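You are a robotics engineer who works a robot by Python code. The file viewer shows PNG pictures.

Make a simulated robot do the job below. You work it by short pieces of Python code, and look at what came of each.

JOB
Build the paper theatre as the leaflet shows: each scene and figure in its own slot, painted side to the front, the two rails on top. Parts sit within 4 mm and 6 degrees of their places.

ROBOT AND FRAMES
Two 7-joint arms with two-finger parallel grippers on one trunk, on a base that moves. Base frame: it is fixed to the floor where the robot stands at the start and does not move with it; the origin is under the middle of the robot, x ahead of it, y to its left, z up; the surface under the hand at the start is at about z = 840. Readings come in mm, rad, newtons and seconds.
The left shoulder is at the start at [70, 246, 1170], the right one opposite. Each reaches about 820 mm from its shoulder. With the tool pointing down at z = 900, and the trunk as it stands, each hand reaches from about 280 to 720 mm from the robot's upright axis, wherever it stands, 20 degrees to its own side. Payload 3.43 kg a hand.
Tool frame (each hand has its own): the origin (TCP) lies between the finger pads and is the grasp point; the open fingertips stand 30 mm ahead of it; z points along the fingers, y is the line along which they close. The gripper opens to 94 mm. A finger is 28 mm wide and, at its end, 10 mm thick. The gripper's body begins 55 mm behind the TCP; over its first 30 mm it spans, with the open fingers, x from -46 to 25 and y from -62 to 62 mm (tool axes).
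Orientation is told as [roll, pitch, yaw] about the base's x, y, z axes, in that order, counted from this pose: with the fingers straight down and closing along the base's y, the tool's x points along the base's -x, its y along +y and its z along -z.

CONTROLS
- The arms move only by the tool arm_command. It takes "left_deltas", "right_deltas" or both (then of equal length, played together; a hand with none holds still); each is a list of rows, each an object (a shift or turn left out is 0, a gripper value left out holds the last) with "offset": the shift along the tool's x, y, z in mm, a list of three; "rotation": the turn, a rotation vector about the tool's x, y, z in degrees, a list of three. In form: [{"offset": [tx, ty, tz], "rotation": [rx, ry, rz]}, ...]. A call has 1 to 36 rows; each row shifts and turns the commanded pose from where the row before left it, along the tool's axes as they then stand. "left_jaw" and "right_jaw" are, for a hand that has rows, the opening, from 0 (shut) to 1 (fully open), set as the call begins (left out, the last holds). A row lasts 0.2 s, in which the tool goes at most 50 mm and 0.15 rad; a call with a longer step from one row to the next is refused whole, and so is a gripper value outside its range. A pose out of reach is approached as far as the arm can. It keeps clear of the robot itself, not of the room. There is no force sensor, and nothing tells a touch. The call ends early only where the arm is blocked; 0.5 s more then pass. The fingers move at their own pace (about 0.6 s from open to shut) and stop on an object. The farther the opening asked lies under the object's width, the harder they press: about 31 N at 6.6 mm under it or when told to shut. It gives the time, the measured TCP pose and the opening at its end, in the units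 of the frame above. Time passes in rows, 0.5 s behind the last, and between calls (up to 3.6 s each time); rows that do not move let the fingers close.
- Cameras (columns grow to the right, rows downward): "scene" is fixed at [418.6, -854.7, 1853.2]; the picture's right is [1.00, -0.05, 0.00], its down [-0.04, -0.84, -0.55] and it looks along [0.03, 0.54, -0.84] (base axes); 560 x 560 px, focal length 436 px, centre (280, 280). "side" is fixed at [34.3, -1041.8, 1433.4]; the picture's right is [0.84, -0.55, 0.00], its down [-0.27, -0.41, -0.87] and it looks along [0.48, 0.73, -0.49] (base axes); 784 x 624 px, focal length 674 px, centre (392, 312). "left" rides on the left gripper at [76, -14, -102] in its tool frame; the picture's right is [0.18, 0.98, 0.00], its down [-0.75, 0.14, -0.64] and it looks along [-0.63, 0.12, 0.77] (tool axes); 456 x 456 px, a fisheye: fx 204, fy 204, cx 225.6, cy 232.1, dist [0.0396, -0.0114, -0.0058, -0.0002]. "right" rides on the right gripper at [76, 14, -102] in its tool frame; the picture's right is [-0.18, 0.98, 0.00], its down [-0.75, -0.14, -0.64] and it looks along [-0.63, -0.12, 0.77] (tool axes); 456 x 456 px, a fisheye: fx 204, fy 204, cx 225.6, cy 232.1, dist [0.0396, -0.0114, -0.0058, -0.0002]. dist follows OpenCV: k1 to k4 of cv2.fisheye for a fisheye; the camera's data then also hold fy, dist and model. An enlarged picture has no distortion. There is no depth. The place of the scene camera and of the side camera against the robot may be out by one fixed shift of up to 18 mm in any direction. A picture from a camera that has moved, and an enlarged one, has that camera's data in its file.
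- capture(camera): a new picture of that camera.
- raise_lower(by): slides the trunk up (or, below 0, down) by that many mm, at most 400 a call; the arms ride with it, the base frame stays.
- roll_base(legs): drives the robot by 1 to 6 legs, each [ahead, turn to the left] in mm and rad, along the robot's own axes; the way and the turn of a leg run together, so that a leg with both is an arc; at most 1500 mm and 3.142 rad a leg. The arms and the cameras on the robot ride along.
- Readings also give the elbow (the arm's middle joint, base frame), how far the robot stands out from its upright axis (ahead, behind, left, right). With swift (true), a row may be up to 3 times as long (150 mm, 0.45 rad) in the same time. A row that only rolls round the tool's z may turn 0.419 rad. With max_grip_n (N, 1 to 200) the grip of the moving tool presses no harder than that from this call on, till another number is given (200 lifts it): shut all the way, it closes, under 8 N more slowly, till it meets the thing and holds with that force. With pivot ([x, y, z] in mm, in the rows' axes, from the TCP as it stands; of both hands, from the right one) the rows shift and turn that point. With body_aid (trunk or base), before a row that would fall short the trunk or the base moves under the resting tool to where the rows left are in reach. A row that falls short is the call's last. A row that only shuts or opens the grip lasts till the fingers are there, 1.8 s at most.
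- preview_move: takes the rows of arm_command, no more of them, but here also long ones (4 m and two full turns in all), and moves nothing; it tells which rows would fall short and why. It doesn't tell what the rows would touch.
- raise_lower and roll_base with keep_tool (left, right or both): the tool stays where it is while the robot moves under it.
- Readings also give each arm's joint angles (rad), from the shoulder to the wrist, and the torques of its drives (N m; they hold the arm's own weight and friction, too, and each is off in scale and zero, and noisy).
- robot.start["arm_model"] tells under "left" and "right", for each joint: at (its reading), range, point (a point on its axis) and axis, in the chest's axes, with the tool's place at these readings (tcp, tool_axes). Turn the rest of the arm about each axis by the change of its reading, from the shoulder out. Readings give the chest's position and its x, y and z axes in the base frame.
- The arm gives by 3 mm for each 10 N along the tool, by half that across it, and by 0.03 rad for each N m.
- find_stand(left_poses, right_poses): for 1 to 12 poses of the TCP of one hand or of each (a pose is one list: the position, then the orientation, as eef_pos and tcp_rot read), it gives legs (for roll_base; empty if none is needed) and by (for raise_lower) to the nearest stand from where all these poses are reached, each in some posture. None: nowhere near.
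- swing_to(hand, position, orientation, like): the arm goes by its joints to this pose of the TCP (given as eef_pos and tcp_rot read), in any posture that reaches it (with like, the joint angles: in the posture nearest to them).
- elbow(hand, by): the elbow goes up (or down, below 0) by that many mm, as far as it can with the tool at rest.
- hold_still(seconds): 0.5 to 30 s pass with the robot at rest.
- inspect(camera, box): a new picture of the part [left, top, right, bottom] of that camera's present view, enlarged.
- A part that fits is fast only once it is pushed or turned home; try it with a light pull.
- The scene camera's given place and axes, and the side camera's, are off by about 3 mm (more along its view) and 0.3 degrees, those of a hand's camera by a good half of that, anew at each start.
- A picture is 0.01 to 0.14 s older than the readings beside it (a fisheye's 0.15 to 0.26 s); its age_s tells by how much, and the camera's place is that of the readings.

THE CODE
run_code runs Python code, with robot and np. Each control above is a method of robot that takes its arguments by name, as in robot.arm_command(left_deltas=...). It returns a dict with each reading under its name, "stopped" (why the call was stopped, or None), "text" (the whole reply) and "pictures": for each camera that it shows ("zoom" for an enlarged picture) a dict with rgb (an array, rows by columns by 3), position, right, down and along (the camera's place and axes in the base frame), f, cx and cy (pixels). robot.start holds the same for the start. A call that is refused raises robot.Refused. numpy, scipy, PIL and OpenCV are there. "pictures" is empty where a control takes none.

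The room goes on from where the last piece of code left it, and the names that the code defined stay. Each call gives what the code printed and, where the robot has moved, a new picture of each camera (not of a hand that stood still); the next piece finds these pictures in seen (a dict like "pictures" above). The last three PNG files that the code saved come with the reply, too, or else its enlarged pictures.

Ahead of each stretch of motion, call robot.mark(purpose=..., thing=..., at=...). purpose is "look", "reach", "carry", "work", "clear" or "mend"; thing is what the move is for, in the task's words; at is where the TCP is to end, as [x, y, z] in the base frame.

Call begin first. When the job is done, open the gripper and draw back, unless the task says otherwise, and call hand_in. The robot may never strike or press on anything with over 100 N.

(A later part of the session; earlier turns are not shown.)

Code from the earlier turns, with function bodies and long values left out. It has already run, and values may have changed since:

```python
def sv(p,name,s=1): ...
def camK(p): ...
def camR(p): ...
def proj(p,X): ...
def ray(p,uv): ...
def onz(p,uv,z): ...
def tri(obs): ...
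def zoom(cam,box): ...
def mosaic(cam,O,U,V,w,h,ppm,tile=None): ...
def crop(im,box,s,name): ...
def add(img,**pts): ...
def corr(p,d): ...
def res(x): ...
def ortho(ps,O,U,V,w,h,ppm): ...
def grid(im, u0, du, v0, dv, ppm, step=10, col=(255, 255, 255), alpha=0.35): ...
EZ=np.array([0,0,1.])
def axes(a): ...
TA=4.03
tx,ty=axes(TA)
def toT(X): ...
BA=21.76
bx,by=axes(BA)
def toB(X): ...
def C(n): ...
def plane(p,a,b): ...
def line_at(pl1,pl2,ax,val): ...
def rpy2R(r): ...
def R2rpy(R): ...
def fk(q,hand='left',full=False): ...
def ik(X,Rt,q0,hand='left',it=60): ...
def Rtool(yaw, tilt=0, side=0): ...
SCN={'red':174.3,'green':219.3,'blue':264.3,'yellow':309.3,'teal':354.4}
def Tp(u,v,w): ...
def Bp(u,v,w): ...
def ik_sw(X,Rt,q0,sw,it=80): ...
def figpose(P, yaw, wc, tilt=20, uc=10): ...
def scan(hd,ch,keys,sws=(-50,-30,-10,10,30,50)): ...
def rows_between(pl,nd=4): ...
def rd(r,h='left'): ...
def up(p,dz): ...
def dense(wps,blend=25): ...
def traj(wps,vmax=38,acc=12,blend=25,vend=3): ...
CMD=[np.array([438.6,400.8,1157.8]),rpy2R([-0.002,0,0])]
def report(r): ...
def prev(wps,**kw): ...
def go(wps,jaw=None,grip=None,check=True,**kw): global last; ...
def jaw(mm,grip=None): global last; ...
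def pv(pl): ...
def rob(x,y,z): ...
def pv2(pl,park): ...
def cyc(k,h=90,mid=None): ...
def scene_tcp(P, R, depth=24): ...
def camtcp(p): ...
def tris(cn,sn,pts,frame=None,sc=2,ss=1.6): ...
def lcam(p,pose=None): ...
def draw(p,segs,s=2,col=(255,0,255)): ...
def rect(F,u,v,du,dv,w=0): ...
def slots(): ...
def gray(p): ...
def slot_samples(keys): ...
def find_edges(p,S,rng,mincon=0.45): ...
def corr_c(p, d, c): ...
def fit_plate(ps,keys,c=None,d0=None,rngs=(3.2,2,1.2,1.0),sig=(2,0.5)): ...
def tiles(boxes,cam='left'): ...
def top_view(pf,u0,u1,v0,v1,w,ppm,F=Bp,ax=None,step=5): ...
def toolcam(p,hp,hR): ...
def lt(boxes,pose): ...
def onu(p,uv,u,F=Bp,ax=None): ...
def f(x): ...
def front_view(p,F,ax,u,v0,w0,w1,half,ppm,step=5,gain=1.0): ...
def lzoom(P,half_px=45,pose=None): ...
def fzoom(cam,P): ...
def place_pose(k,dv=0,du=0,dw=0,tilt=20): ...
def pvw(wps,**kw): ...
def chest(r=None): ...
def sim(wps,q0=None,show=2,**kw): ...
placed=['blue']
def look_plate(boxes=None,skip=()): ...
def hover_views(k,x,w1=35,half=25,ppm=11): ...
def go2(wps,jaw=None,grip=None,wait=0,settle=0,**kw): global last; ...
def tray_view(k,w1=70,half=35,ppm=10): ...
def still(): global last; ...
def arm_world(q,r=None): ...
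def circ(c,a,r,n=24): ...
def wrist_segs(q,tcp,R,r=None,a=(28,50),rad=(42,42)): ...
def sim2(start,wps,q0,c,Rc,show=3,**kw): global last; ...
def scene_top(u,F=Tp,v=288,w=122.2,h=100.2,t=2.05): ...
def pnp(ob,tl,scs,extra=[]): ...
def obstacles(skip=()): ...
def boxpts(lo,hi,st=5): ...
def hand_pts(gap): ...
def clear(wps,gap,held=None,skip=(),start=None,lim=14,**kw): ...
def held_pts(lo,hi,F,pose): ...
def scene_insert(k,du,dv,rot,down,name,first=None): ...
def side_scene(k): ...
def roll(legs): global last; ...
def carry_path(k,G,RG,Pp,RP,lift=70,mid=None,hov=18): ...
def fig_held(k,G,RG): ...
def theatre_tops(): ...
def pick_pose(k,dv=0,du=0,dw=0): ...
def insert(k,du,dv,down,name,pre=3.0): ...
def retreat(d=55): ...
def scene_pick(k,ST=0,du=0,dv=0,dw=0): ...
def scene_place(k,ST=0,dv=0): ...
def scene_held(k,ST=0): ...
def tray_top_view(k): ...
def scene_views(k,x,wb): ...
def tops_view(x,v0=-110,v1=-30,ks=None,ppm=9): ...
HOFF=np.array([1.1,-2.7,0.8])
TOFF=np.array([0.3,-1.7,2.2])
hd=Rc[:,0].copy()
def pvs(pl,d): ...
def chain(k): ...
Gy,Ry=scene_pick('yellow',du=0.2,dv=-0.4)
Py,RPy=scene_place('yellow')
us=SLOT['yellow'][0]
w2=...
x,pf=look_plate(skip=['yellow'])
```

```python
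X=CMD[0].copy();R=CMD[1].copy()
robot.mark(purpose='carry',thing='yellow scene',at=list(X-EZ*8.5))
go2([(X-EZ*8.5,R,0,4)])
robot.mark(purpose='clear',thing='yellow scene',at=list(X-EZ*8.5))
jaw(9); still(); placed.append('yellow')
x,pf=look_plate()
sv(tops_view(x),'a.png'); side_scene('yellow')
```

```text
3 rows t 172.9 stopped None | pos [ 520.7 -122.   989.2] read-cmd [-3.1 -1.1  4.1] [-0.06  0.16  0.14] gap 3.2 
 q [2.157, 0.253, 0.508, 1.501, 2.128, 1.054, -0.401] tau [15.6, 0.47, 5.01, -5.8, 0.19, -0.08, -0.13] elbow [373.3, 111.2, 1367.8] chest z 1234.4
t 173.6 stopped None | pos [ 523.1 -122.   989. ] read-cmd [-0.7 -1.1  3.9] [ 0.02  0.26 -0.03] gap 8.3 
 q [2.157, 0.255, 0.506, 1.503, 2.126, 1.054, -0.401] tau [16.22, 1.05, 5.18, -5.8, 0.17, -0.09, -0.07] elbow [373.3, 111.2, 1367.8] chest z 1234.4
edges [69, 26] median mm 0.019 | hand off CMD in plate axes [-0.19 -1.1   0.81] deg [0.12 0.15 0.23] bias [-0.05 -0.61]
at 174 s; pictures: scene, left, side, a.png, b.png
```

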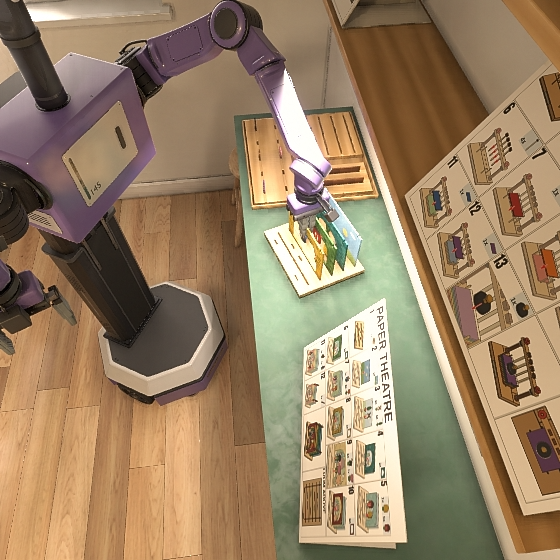

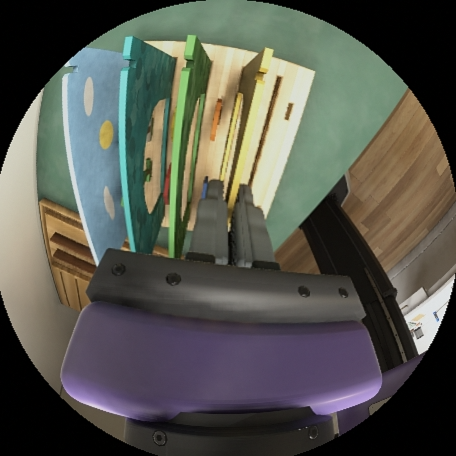

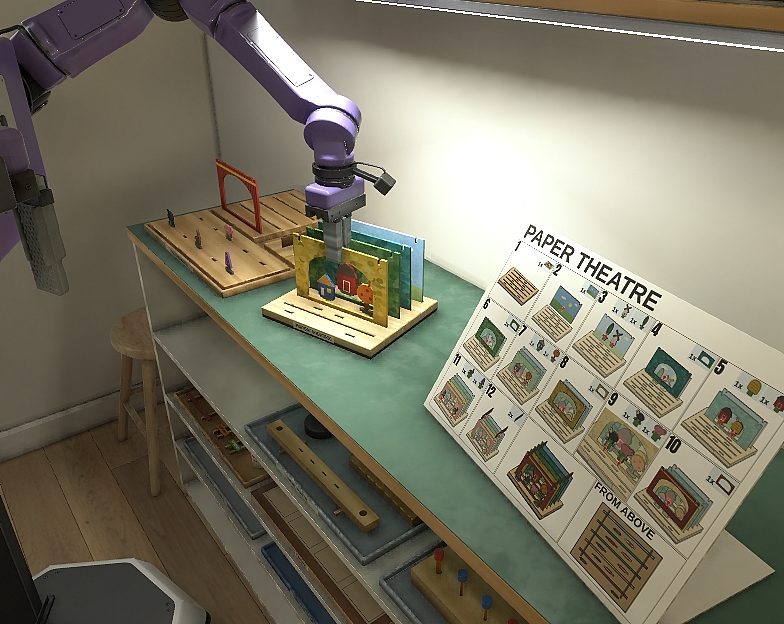

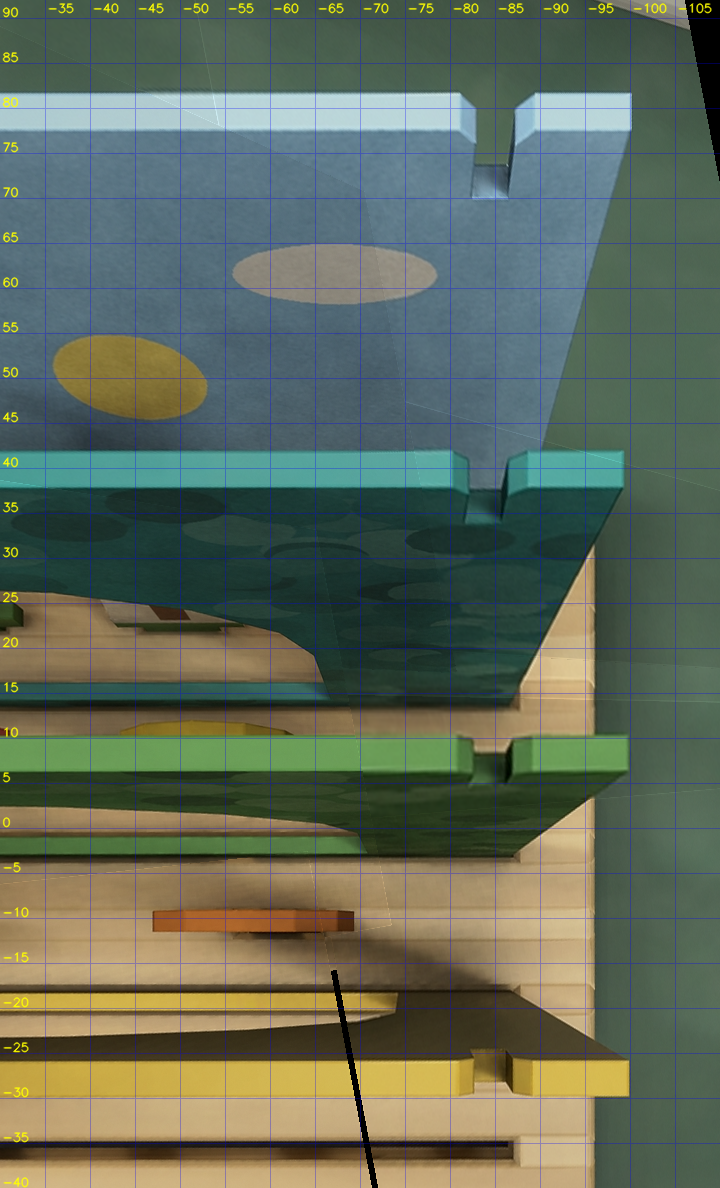

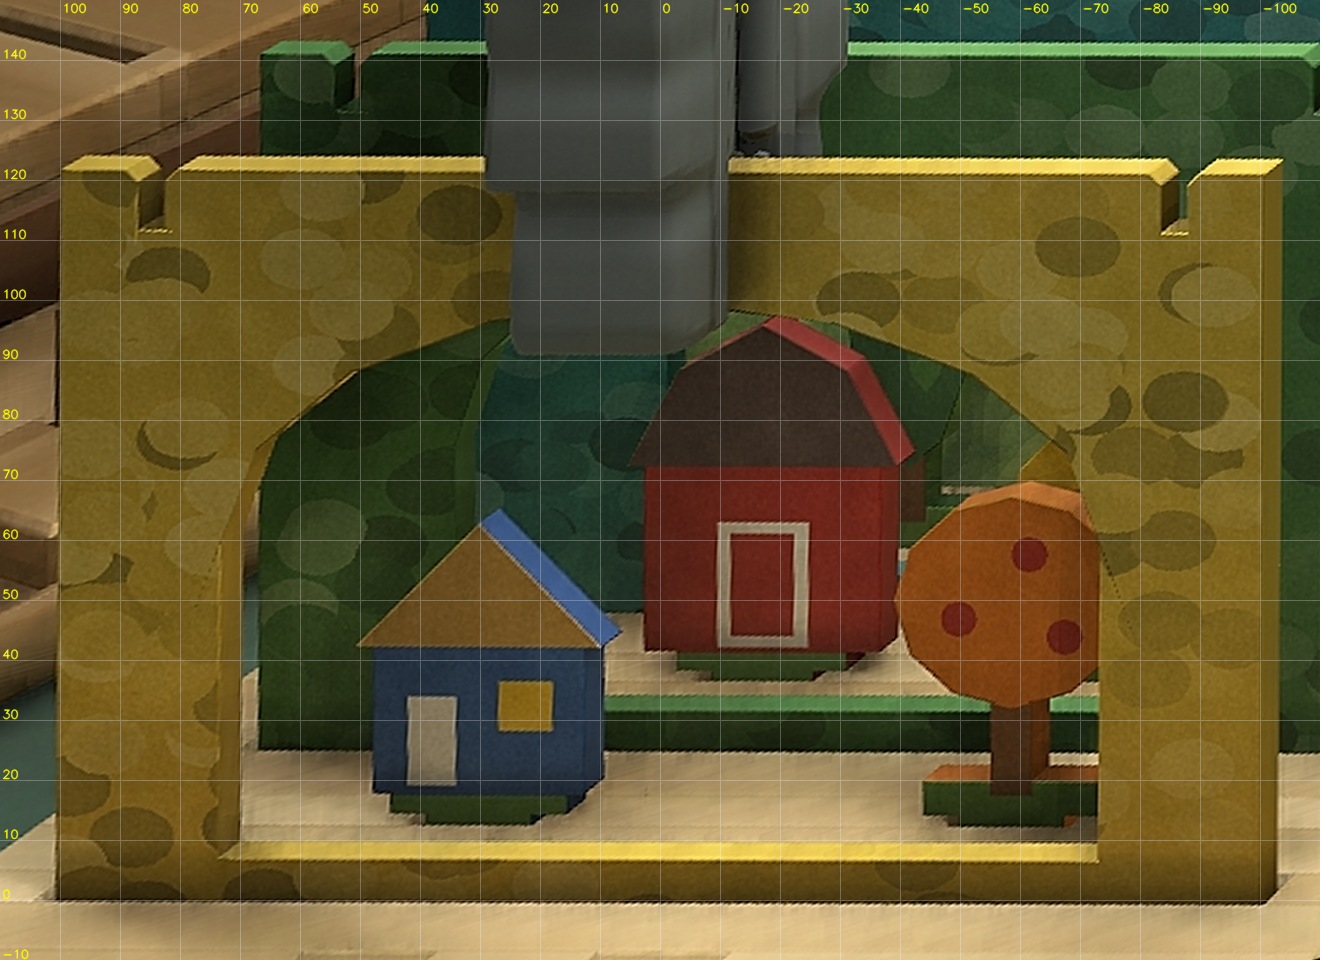

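```python
X=CMD[0].copy();R=CMD[1].copy(); print(toB(X))
T1=Bp(44.35+0.2,1,toB(X)[2]+12)
w=[(X+EZ*38,R,12,16),(T1+EZ*27,R,12,20),(T1,R,0,9)]
print(pvw(w)); clear(w,20,skip=(),lim=12)
```

```text
[-27.    1.7 125.9]
(10, 'every row is in reach')
rows 10
   ('finger', 'green') 1:9 4:11
   ('finger', 'yellow') 1:7 2:7 3:7 4:10
   ('finger', 'teal') 7:11 8:8 9:8 10:8
at 174 s; pictures: scene, side
```

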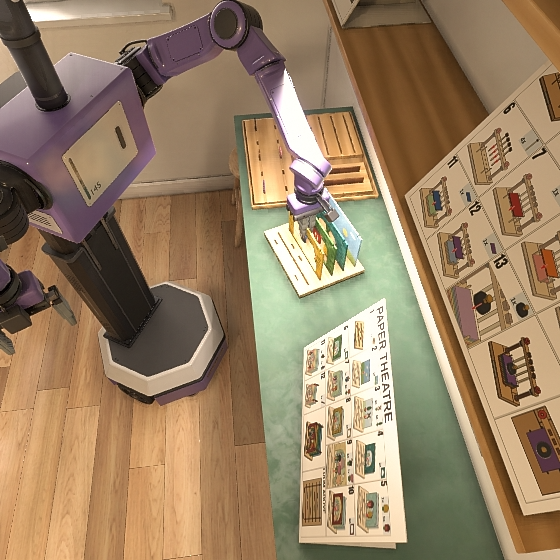

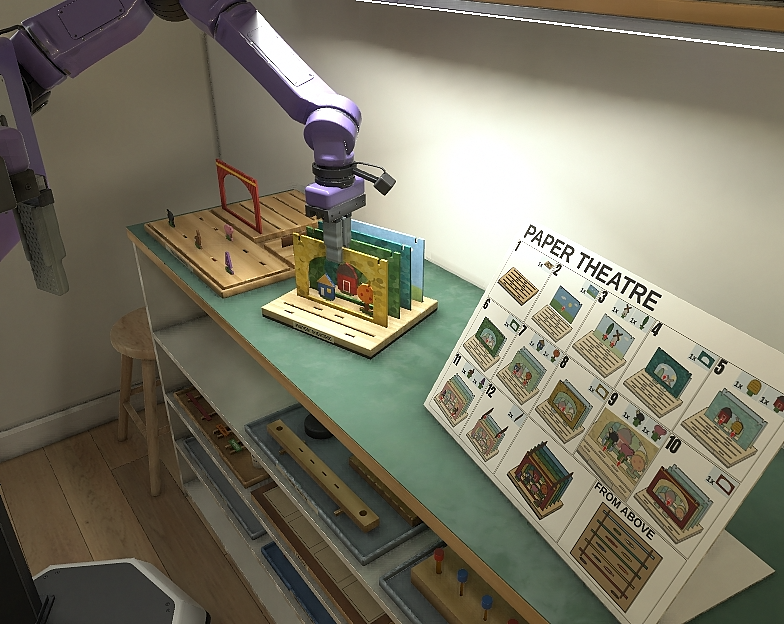

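```python
w=[(X+EZ*44,R,12,16),(T1+EZ*32,R,12,20),(T1,R,0,9)]
robot.mark(purpose='mend',thing='teal scene',at=list(T1))
go2(w,jaw=22); still()
x0=np.r_[bx*-0.2+by*-1.1+EZ*0.8,0,0,0,0,-0.6]
sv(tops_view(x0),'a.png')
```

```text
11 rows t 176.8 stopped None | pos [588.4 -97.1 999.7] read-cmd [-2.1 -2.   2.6] [ 0.02  0.26 -0.03] gap 22.4 
 q [2.077, 0.297, 0.494, 1.264, 2.129, 1.19, -0.641] tau [17.29, -0.56, 4.78, -6.29, 0.08, -0.08, -0.03] elbow [384.5, 117.6, 1348.9] chest z 1234.8
at 177 s; pictures: scene, left, side, a.png
```

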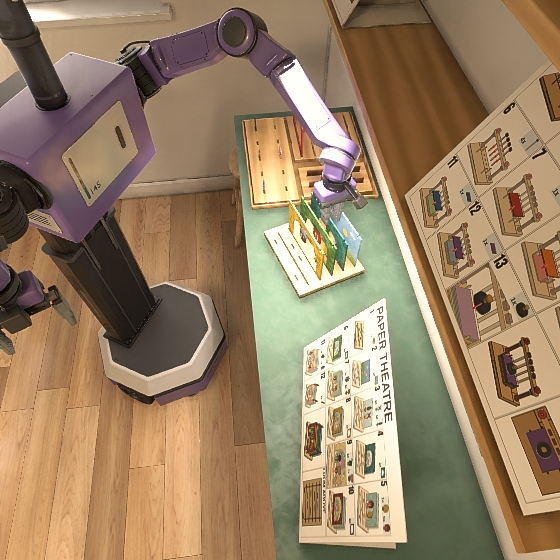

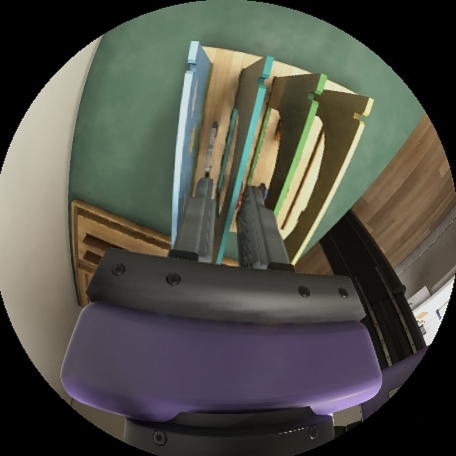

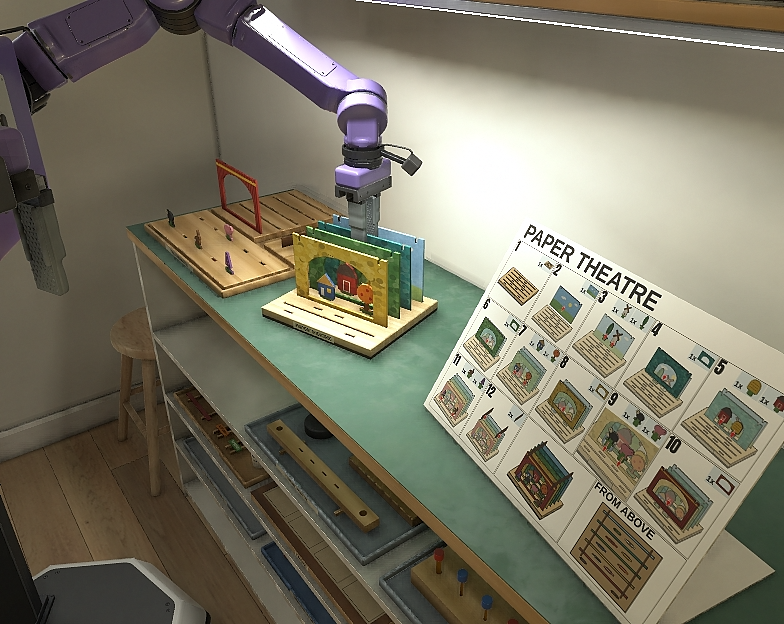

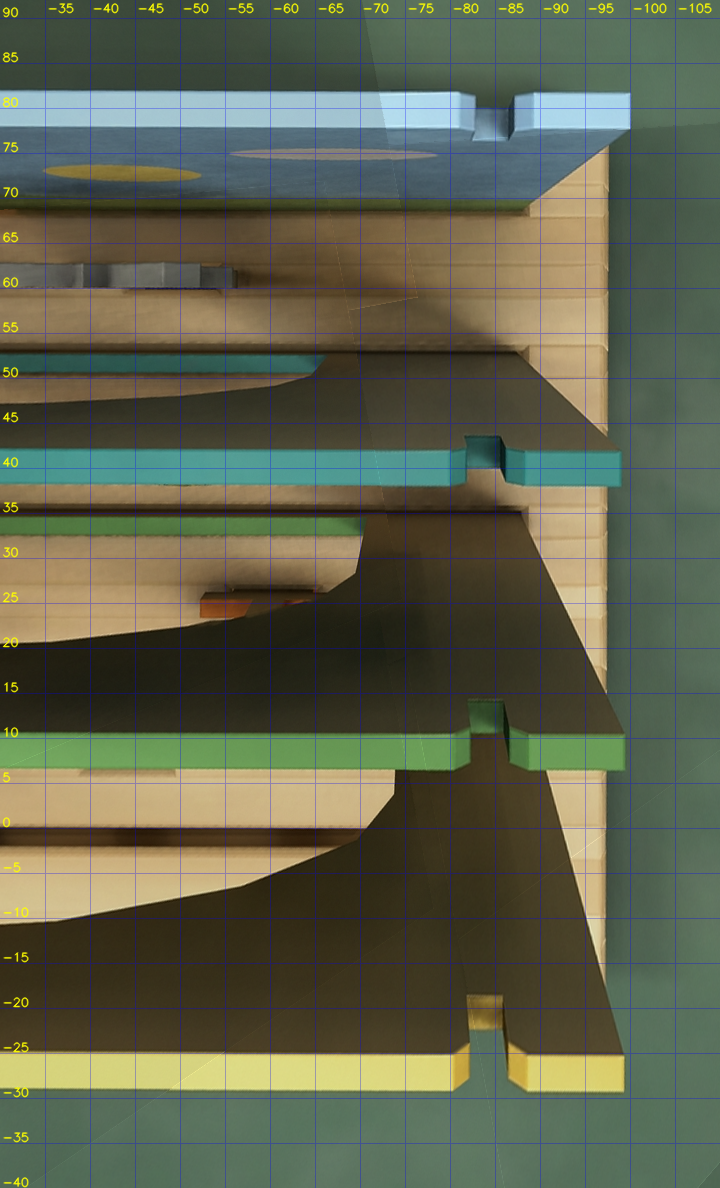

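```python
jaw(6,grip=5); still()
sv(tops_view(x0),'a.png')
```

```text
t 178.8 stopped None | pos [588.4 -97.6 999.4] read-cmd [-2.1 -2.5  2.3] [ 0.02  0.26 -0.03] gap 4.9 
 q [2.075, 0.295, 0.494, 1.262, 2.129, 1.19, -0.641] tau [17.64, 0.0, 4.93, -6.28, 0.1, -0.07, -0.06] elbow [386.9, 118.4, 1349.0] chest z 1234.8
at 179 s; pictures: scene, left, side, a.png
```

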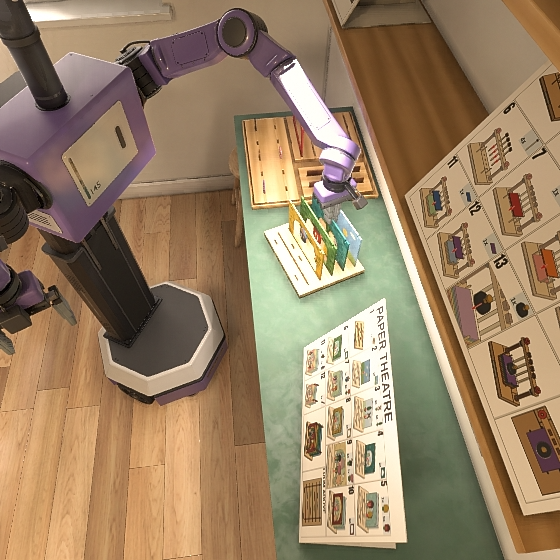

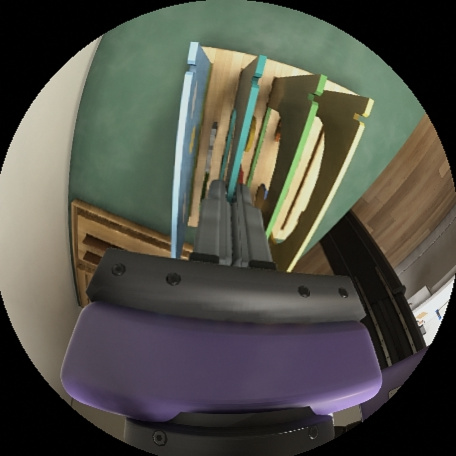

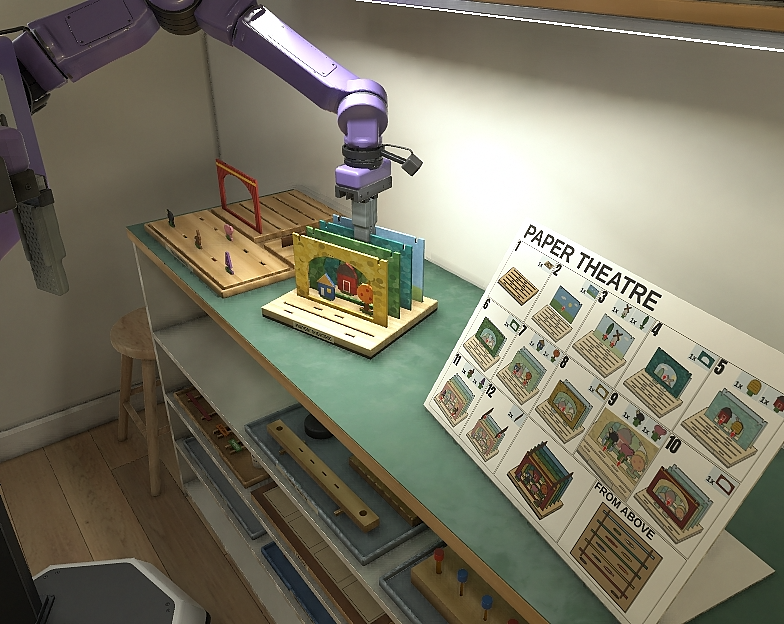

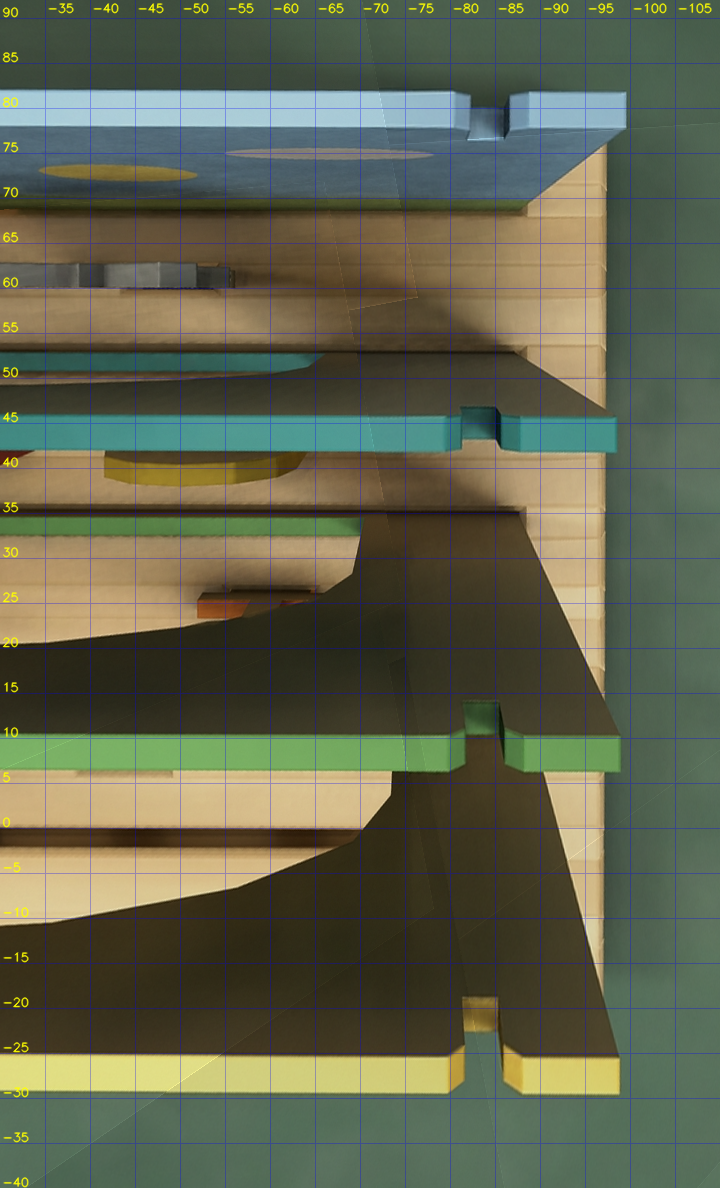

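```python
X=CMD[0].copy();R=CMD[1].copy()
Gs,RGs=pick_pose('sheep',dv=2.0)
St=Gs-RGs[:,2]*55+hd*60
w=[(X+EZ*36,R,14,14),(Bp(10,150,185),Rtool(80,8),60),(Tp(100,170,160),Rtool(35,18),60),(St-RGs[:,2]*25-ty*25,Rtool(8,23),30),(St,RGs,0,20)]
print(pvw(w)); clear(w,56,lim=16); sim(w,show=3); print(toT(St))
```

```text
(22, 'every row is in reach')
rows 22
   ('finger', 'green') 1:0 2:0 3:12
   ('finger', 'blue') 1:0 2:0 3:12
1 [ 2.09  0.3   0.49  1.26  2.13  1.2  -0.65] elbow(chest) [327. 318. 116.]
4 [ 2.17  0.33  0.48  1.33  2.11  1.24 -0.7 ] elbow(chest) [314. 326. 137.]
7 [ 2.41  0.47  0.37  1.72  1.98  1.19 -0.88] elbow(chest) [267. 368. 176.]
10 [ 2.67  0.62  0.14  2.05  1.77  1.1  -1.14] elbow(chest) [204. 410. 200.]
13 [ 2.97  0.69 -0.29  2.25  1.54  0.9  -1.47] elbow(chest) [136. 438. 209.]
16 [ 2.97  0.44 -0.74  2.37  1.49  0.25 -1.58] elbow(chest) [135. 388. 246.]
19 [ 2.97  0.59 -1.21  2.36  0.29  0.08 -1.03] elbow(chest) [119. 430. 220.]
22 [ 2.97  0.69 -1.34  2.24 -0.12  0.   -0.78] elbow(chest) [112. 453. 200.]
[ 50.82106745 323.2839543   86.57267674]
at 179 s; pictures: scene, side
```

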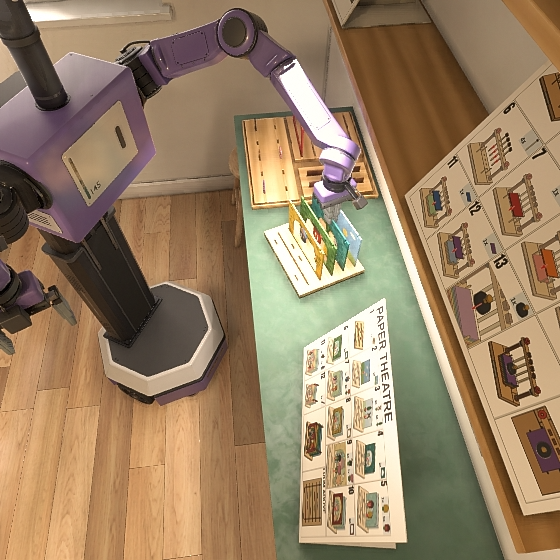

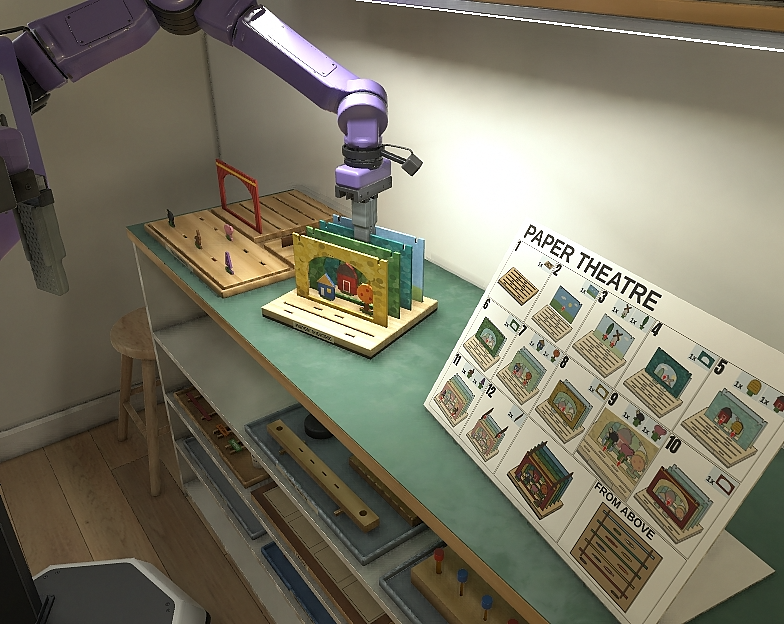

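```python
w=[(X+EZ*36,R,14,14),(Bp(35,150,182),Rtool(80,3),60),(Tp(135,175,172),Rtool(35,6),60),(Tp(70,300,125),Rtool(10,17),30),(St,RGs,0,20)]
print(pvw(w)); clear(w,16,lim=18); sim(w,show=2)
```

```text
(22, 'every row is in reach')
rows 22
   ('finger', 'green') 1:16 2:16
   ('finger', 'blue') 1:16 2:16
   ('finger', 'teal') 1:6 2:6 3:13
1 [ 2.09  0.3   0.49  1.26  2.13  1.2  -0.65] elbow(chest) [327. 318. 116.]
3 [ 2.15  0.31  0.49  1.29  2.13  1.24 -0.67] elbow(chest) [318. 323. 131.]
5 [ 2.23  0.39  0.46  1.44  2.08  1.21 -0.77] elbow(chest) [301. 345. 147.]
7 [ 2.4   0.55  0.37  1.7   1.98  1.16 -0.96] elbow(chest) [261. 387. 169.]
9 [ 2.58  0.69  0.21  1.89  1.86  1.14 -1.21] elbow(chest) [215. 426. 177.]
11 [ 2.79  0.82 -0.02  2.    1.74  1.12 -1.53] elbow(chest) [165. 459. 175.]
13 [ 2.97  0.83 -0.34  2.05  1.76  1.03 -1.93] elbow(chest) [130. 469. 178.]
15 [ 2.97  0.6  -0.63  2.11  2.12  0.66 -2.38] elbow(chest) [133. 426. 220.]
17 [ 2.97  0.55 -0.9   2.2   2.36  0.3  -2.8 ] elbow(chest) [129. 417. 229.]
19 [ 2.97  0.61 -1.11  2.23  2.36  0.14 -3.  ] elbow(chest) [121. 433. 217.]
21 [ 2.97  0.68 -1.29  2.24  2.17  0.01 -3.  ] elbow(chest) [114. 451. 202.]
22 [ 2.97  0.7  -1.33  2.23  2.07 -0.03 -2.94] elbow(chest) [112. 454. 199.]
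at 179 s; pictures: scene, side
```

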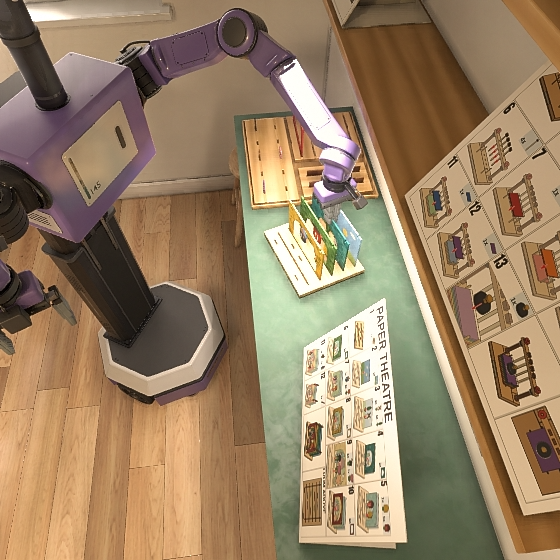

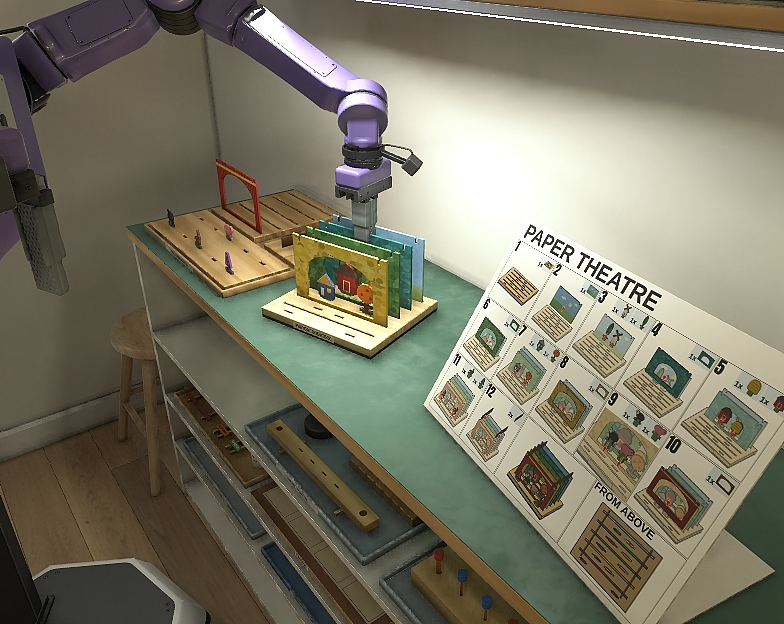

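```python
w=[(X+EZ*36,R,14,14),(Bp(25,150,182),Rtool(80,7),60),(Tp(122,150,148),Rtool(28,23),60),(St-RGs[:,2]*22-ty*35+tx*25,Rtool(7,25),30),(St,RGs,0,20)]
print(pvw(w)); clear(w,16,lim=25); sim(w,show=2)
```

```text
(23, 'every row is in reach')
rows 23
   ('finger', 'green') 1:16 2:16 3:20
   ('finger', 'blue') 1:16 2:16 3:20
   ('finger', 'teal') 1:6 2:6 3:13 4:21 5:23 6:24
   ('finger', 'sheep') 23:21
1 [ 2.09  0.3   0.49  1.26  2.13  1.2  -0.65] elbow(chest) [327. 318. 116.]
3 [ 2.15  0.31  0.49  1.3   2.13  1.24 -0.66] elbow(chest) [318. 323. 131.]
5 [ 2.23  0.38  0.46  1.44  2.08  1.22 -0.76] elbow(chest) [302. 341. 148.]
7 [ 2.4   0.5   0.36  1.71  1.97  1.18 -0.93] elbow(chest) [265. 375. 173.]
9 [ 2.56  0.59  0.23  1.92  1.84  1.13 -1.1 ] elbow(chest) [228. 402. 188.]
11 [ 2.69  0.64  0.06  2.06  1.68  1.03 -1.25] elbow(chest) [198. 417. 198.]
13 [ 2.83  0.67 -0.16  2.19  1.5   0.89 -1.38] elbow(chest) [166. 429. 205.]
15 [ 2.95  0.65 -0.41  2.29  1.29  0.7  -1.46] elbow(chest) [138. 432. 214.]
17 [ 2.97  0.57 -0.72  2.34  1.01  0.35 -1.33] elbow(chest) [132. 420. 225.]
19 [ 2.97  0.63 -1.05  2.33  0.34  0.17 -0.98] elbow(chest) [122. 437. 213.]
21 [ 2.97  0.67 -1.23  2.28 -0.23  0.08 -0.59] elbow(chest) [116. 448. 205.]
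23 [ 2.97  0.69 -1.34  2.24 -0.5   0.01 -0.39] elbow(chest) [112. 453. 200.]
at 179 s; pictures: scene, side
```

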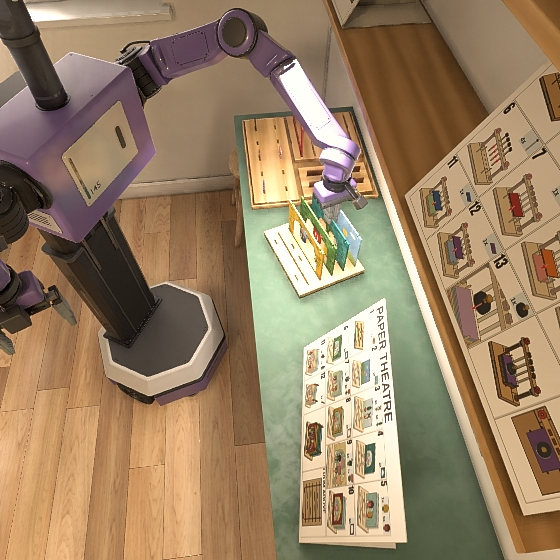

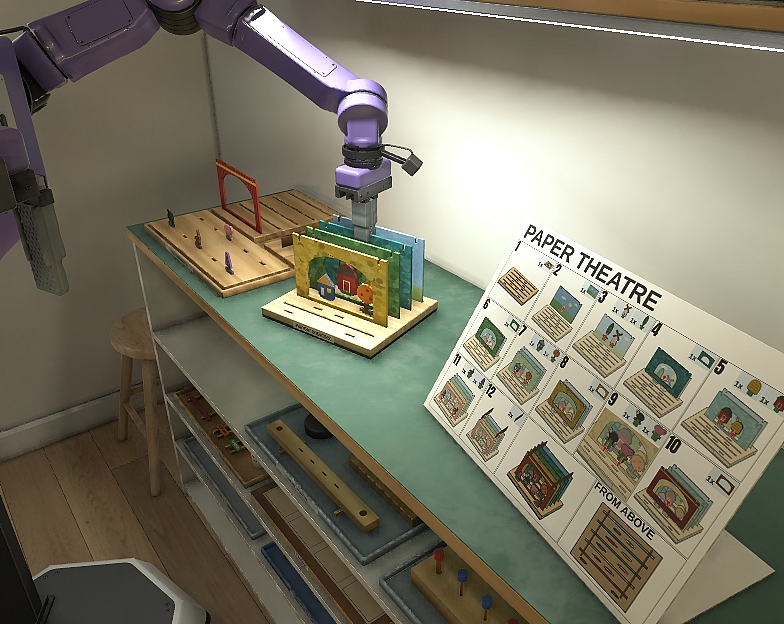

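```python
robot.mark(purpose='reach',thing='sheep',at=list(Gs-RGs[:,2]*55))
go2(w,jaw=16,grip=14,wait=1)
roll([[-60,0]])
print(toT(CMD[0]), toT(Gs-RGs[:,2]*55))
sv(tray_view('sheep',w1=50),'a.png')
```

```text
24 rows t 185.0 stopped None | pos [412.1 401.2 948. ] read-cmd [-1.8 -2.   3.4] [ 0.04  0.26 -0.46] gap 15.9 
 q [2.972, 0.665, -1.211, 2.22, -1.401, 0.258, 0.522] tau [3.73, -11.45, 0.51, -4.19, 0.1, 0.23, -0.08] elbow [253.0, 327.2, 1439.1] chest z 1234.7
chest [ -49.8  -18.9 1234.7] -> [-102.7    7.1 1235. ] turn 0.05
t 187.3 stopped None | pos [357.6 429.6 948. ] read-cmd [-3.   0.   3.4] [ 0.2   0.15 -0.43] gap 15.9 
 q [2.972, 0.665, -1.211, 2.222, -1.4, 0.258, 0.52] tau [3.43, -11.31, 0.94, -3.79, 0.25, 0.27, -0.04] elbow [197.0, 357.3, 1441.5] chest z 1235.0
[ -0.43370776 353.33342704  86.57267674] [ -0.89921387 353.7         86.57267674]
at 187 s; pictures: scene, right, left, side, a.png
```

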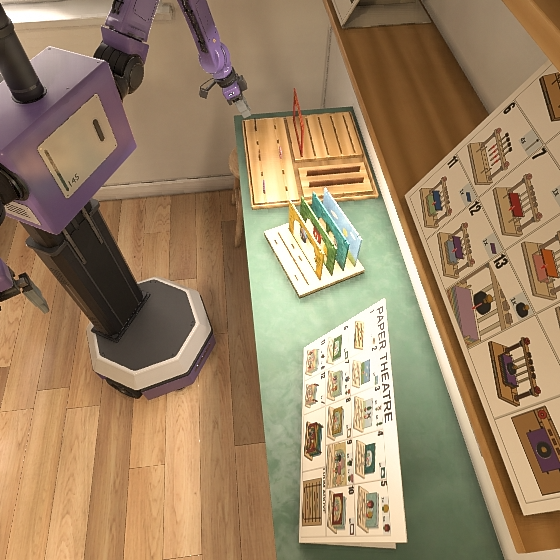

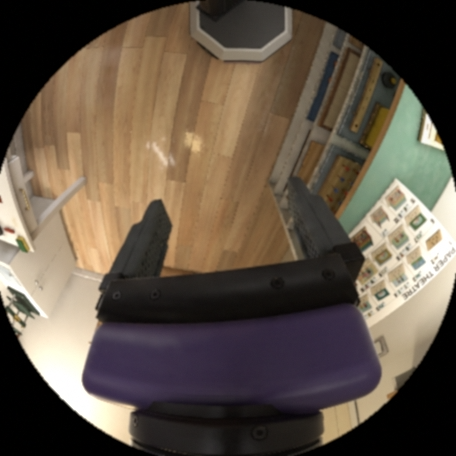

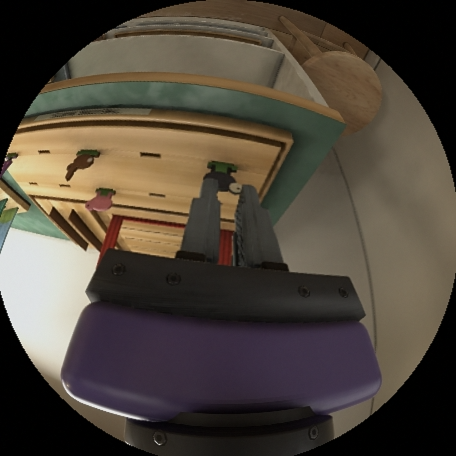

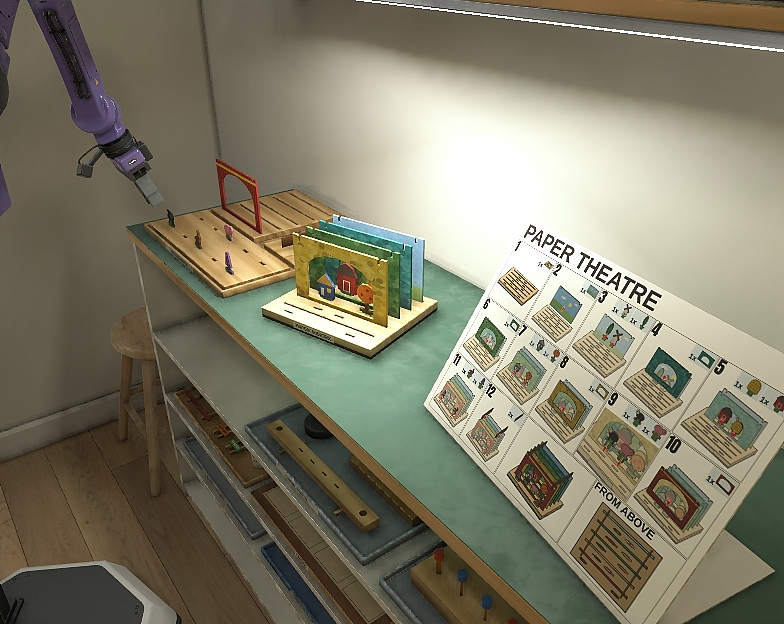

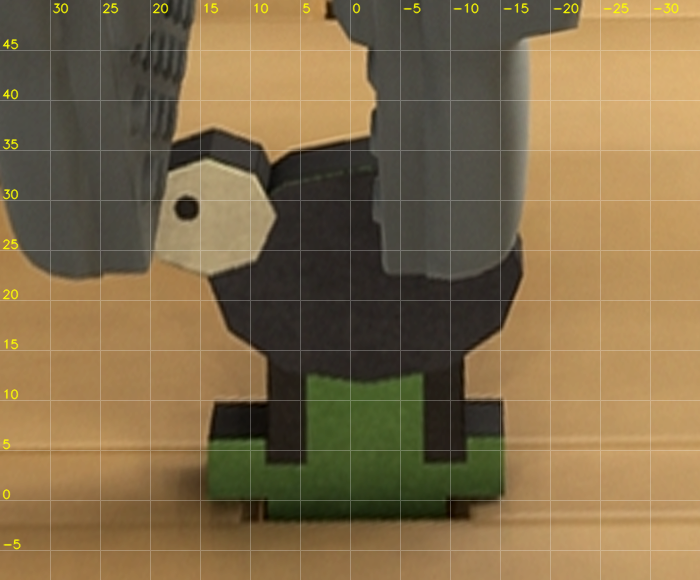

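```python
TOFF[:]=[-0.7,0.5,1.6]; HOFF[:]=[1.2,-0.4,0.6]
G,RG=pick_pose('sheep',dv=2.3); Pp,RP=place_pose('sheep',dv=-2.3,tilt=23)
robot.mark(purpose='reach',thing='sheep',at=list(G))
go2([(G-RG[:,2]*25,RG,10,14),(G,RG,0,11)],jaw=54,wait=1)
sv(tray_view('sheep',w1=50),'a.png')
print(toB(Pp))
```

```text
6 rows t 189.3 stopped None | pos [380.6 428.6 898. ] read-cmd [-2.1 -1.   3.5] [ 0.2   0.15 -0.39] gap 54.1 
 q [2.599, 0.742, -1.002, 2.087, -1.25, 0.445, 0.44] tau [5.13, -10.09, -0.92, -3.12, 0.27, 0.34, -0.11] elbow [267.0, 337.5, 1395.3] chest z 1235.5
[-60.9590018  38.7        37.5449098]
at 189 s; pictures: scene, left, side, a.png
```

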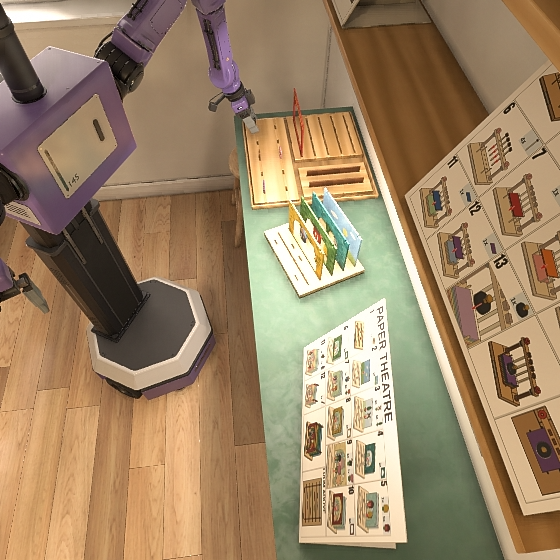

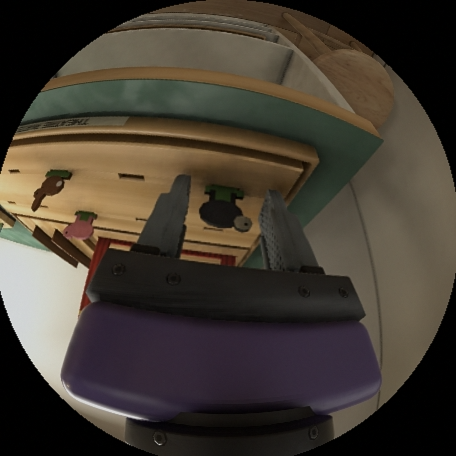

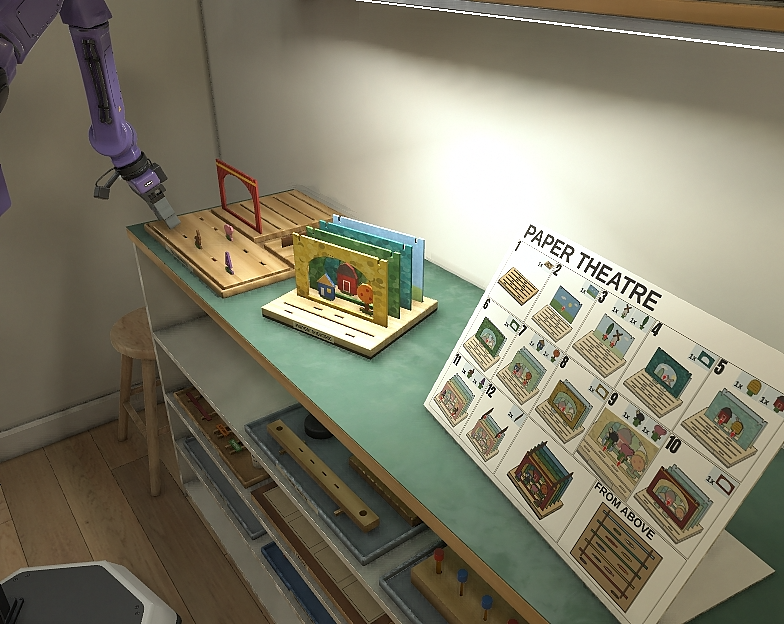

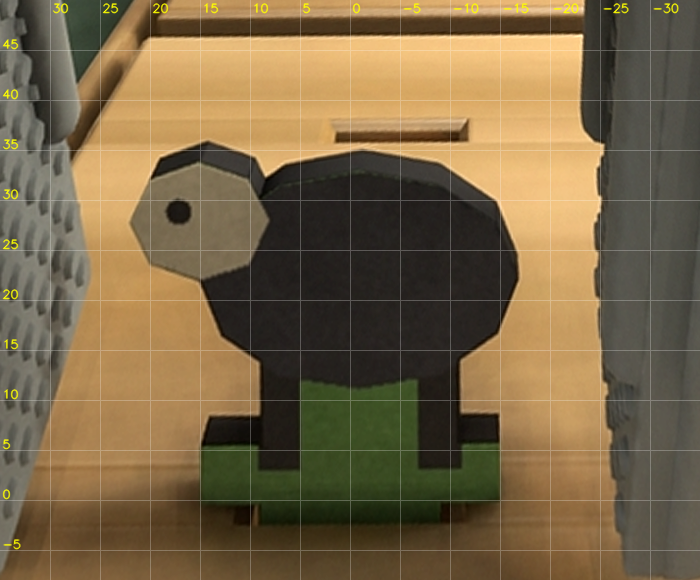

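```python
jaw(0,grip=14)
w2=carry_path('sheep',G,RG,Pp,RP,lift=66,mid=[(Tp(75,215,118),Rtool(6,28),60),(Tp(60,20,112),Rtool(12,28),60)],hov=17.5)
print(pvw(w2)); clear(w2,39,held=fig_held('sheep',G,RG),skip=('sheep',),lim=16); sim(w2,show=3)
```

```text
t 190.6 stopped None | pos [380.3 428.7 897.5] read-cmd [-2.4 -0.9  3. ] [ 0.2   0.15 -0.39] gap 38.3 
 q [2.597, 0.742, -1.002, 2.087, -1.248, 0.447, 0.436] tau [5.48, -9.78, -0.44, -3.51, 0.18, 0.25, -0.09] elbow [267.0, 337.5, 1395.3] chest z 1235.5
(24, "left hand would fall short: row 15 (row 15: the arm would meet the robot's body; short by 35.0 mm and 0.035 rad; another posture of the arm reaches th")
rows 24
   ('finger', 'tray') 1:5 2:14
   ('held', 'tray') 1:0 2:0 3:8
   ('finger', 'yellow') 17:15 18:4 19:13 22:13 23:8 24:7
   ('held', 'yellow') 18:15 24:16
   ('held', 'plate') 23:13 24:4
1 [ 2.62  0.74 -1.01  2.09 -1.27  0.43  0.47] elbow(chest) [182. 460. 163.]
4 [ 2.76  0.62 -1.09  2.16 -1.5   0.37  0.71] elbow(chest) [164. 436. 200.]
7 [ 2.68  0.44 -0.91  2.25 -1.19  0.37  0.63] elbow(chest) [199. 392. 217.]
10 [ 2.51  0.12 -0.6   2.32 -0.79  0.4   0.69] elbow(chest) [259. 298. 215.]
13 [ 2.47 -0.19 -0.32  2.31 -0.45  0.26  0.91] elbow(chest) [271. 199. 205.]
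16 [ 2.46 -0.4  -0.09  2.12 -0.18 -0.04  1.16] elbow(chest) [262. 136. 189.]
19 [ 2.37 -0.4   0.05  1.81 -0.22 -0.42  1.59] elbow(chest) [276. 132. 171.]
22 [ 2.21 -0.4   0.06  1.58 -0.29 -0.54  1.72] elbow(chest) [302. 133. 135.]
24 [ 2.13 -0.4   0.02  1.53 -0.3  -0.52  1.73] elbow(chest) [311. 133. 117.]
at 191 s; pictures: scene, left, side
```

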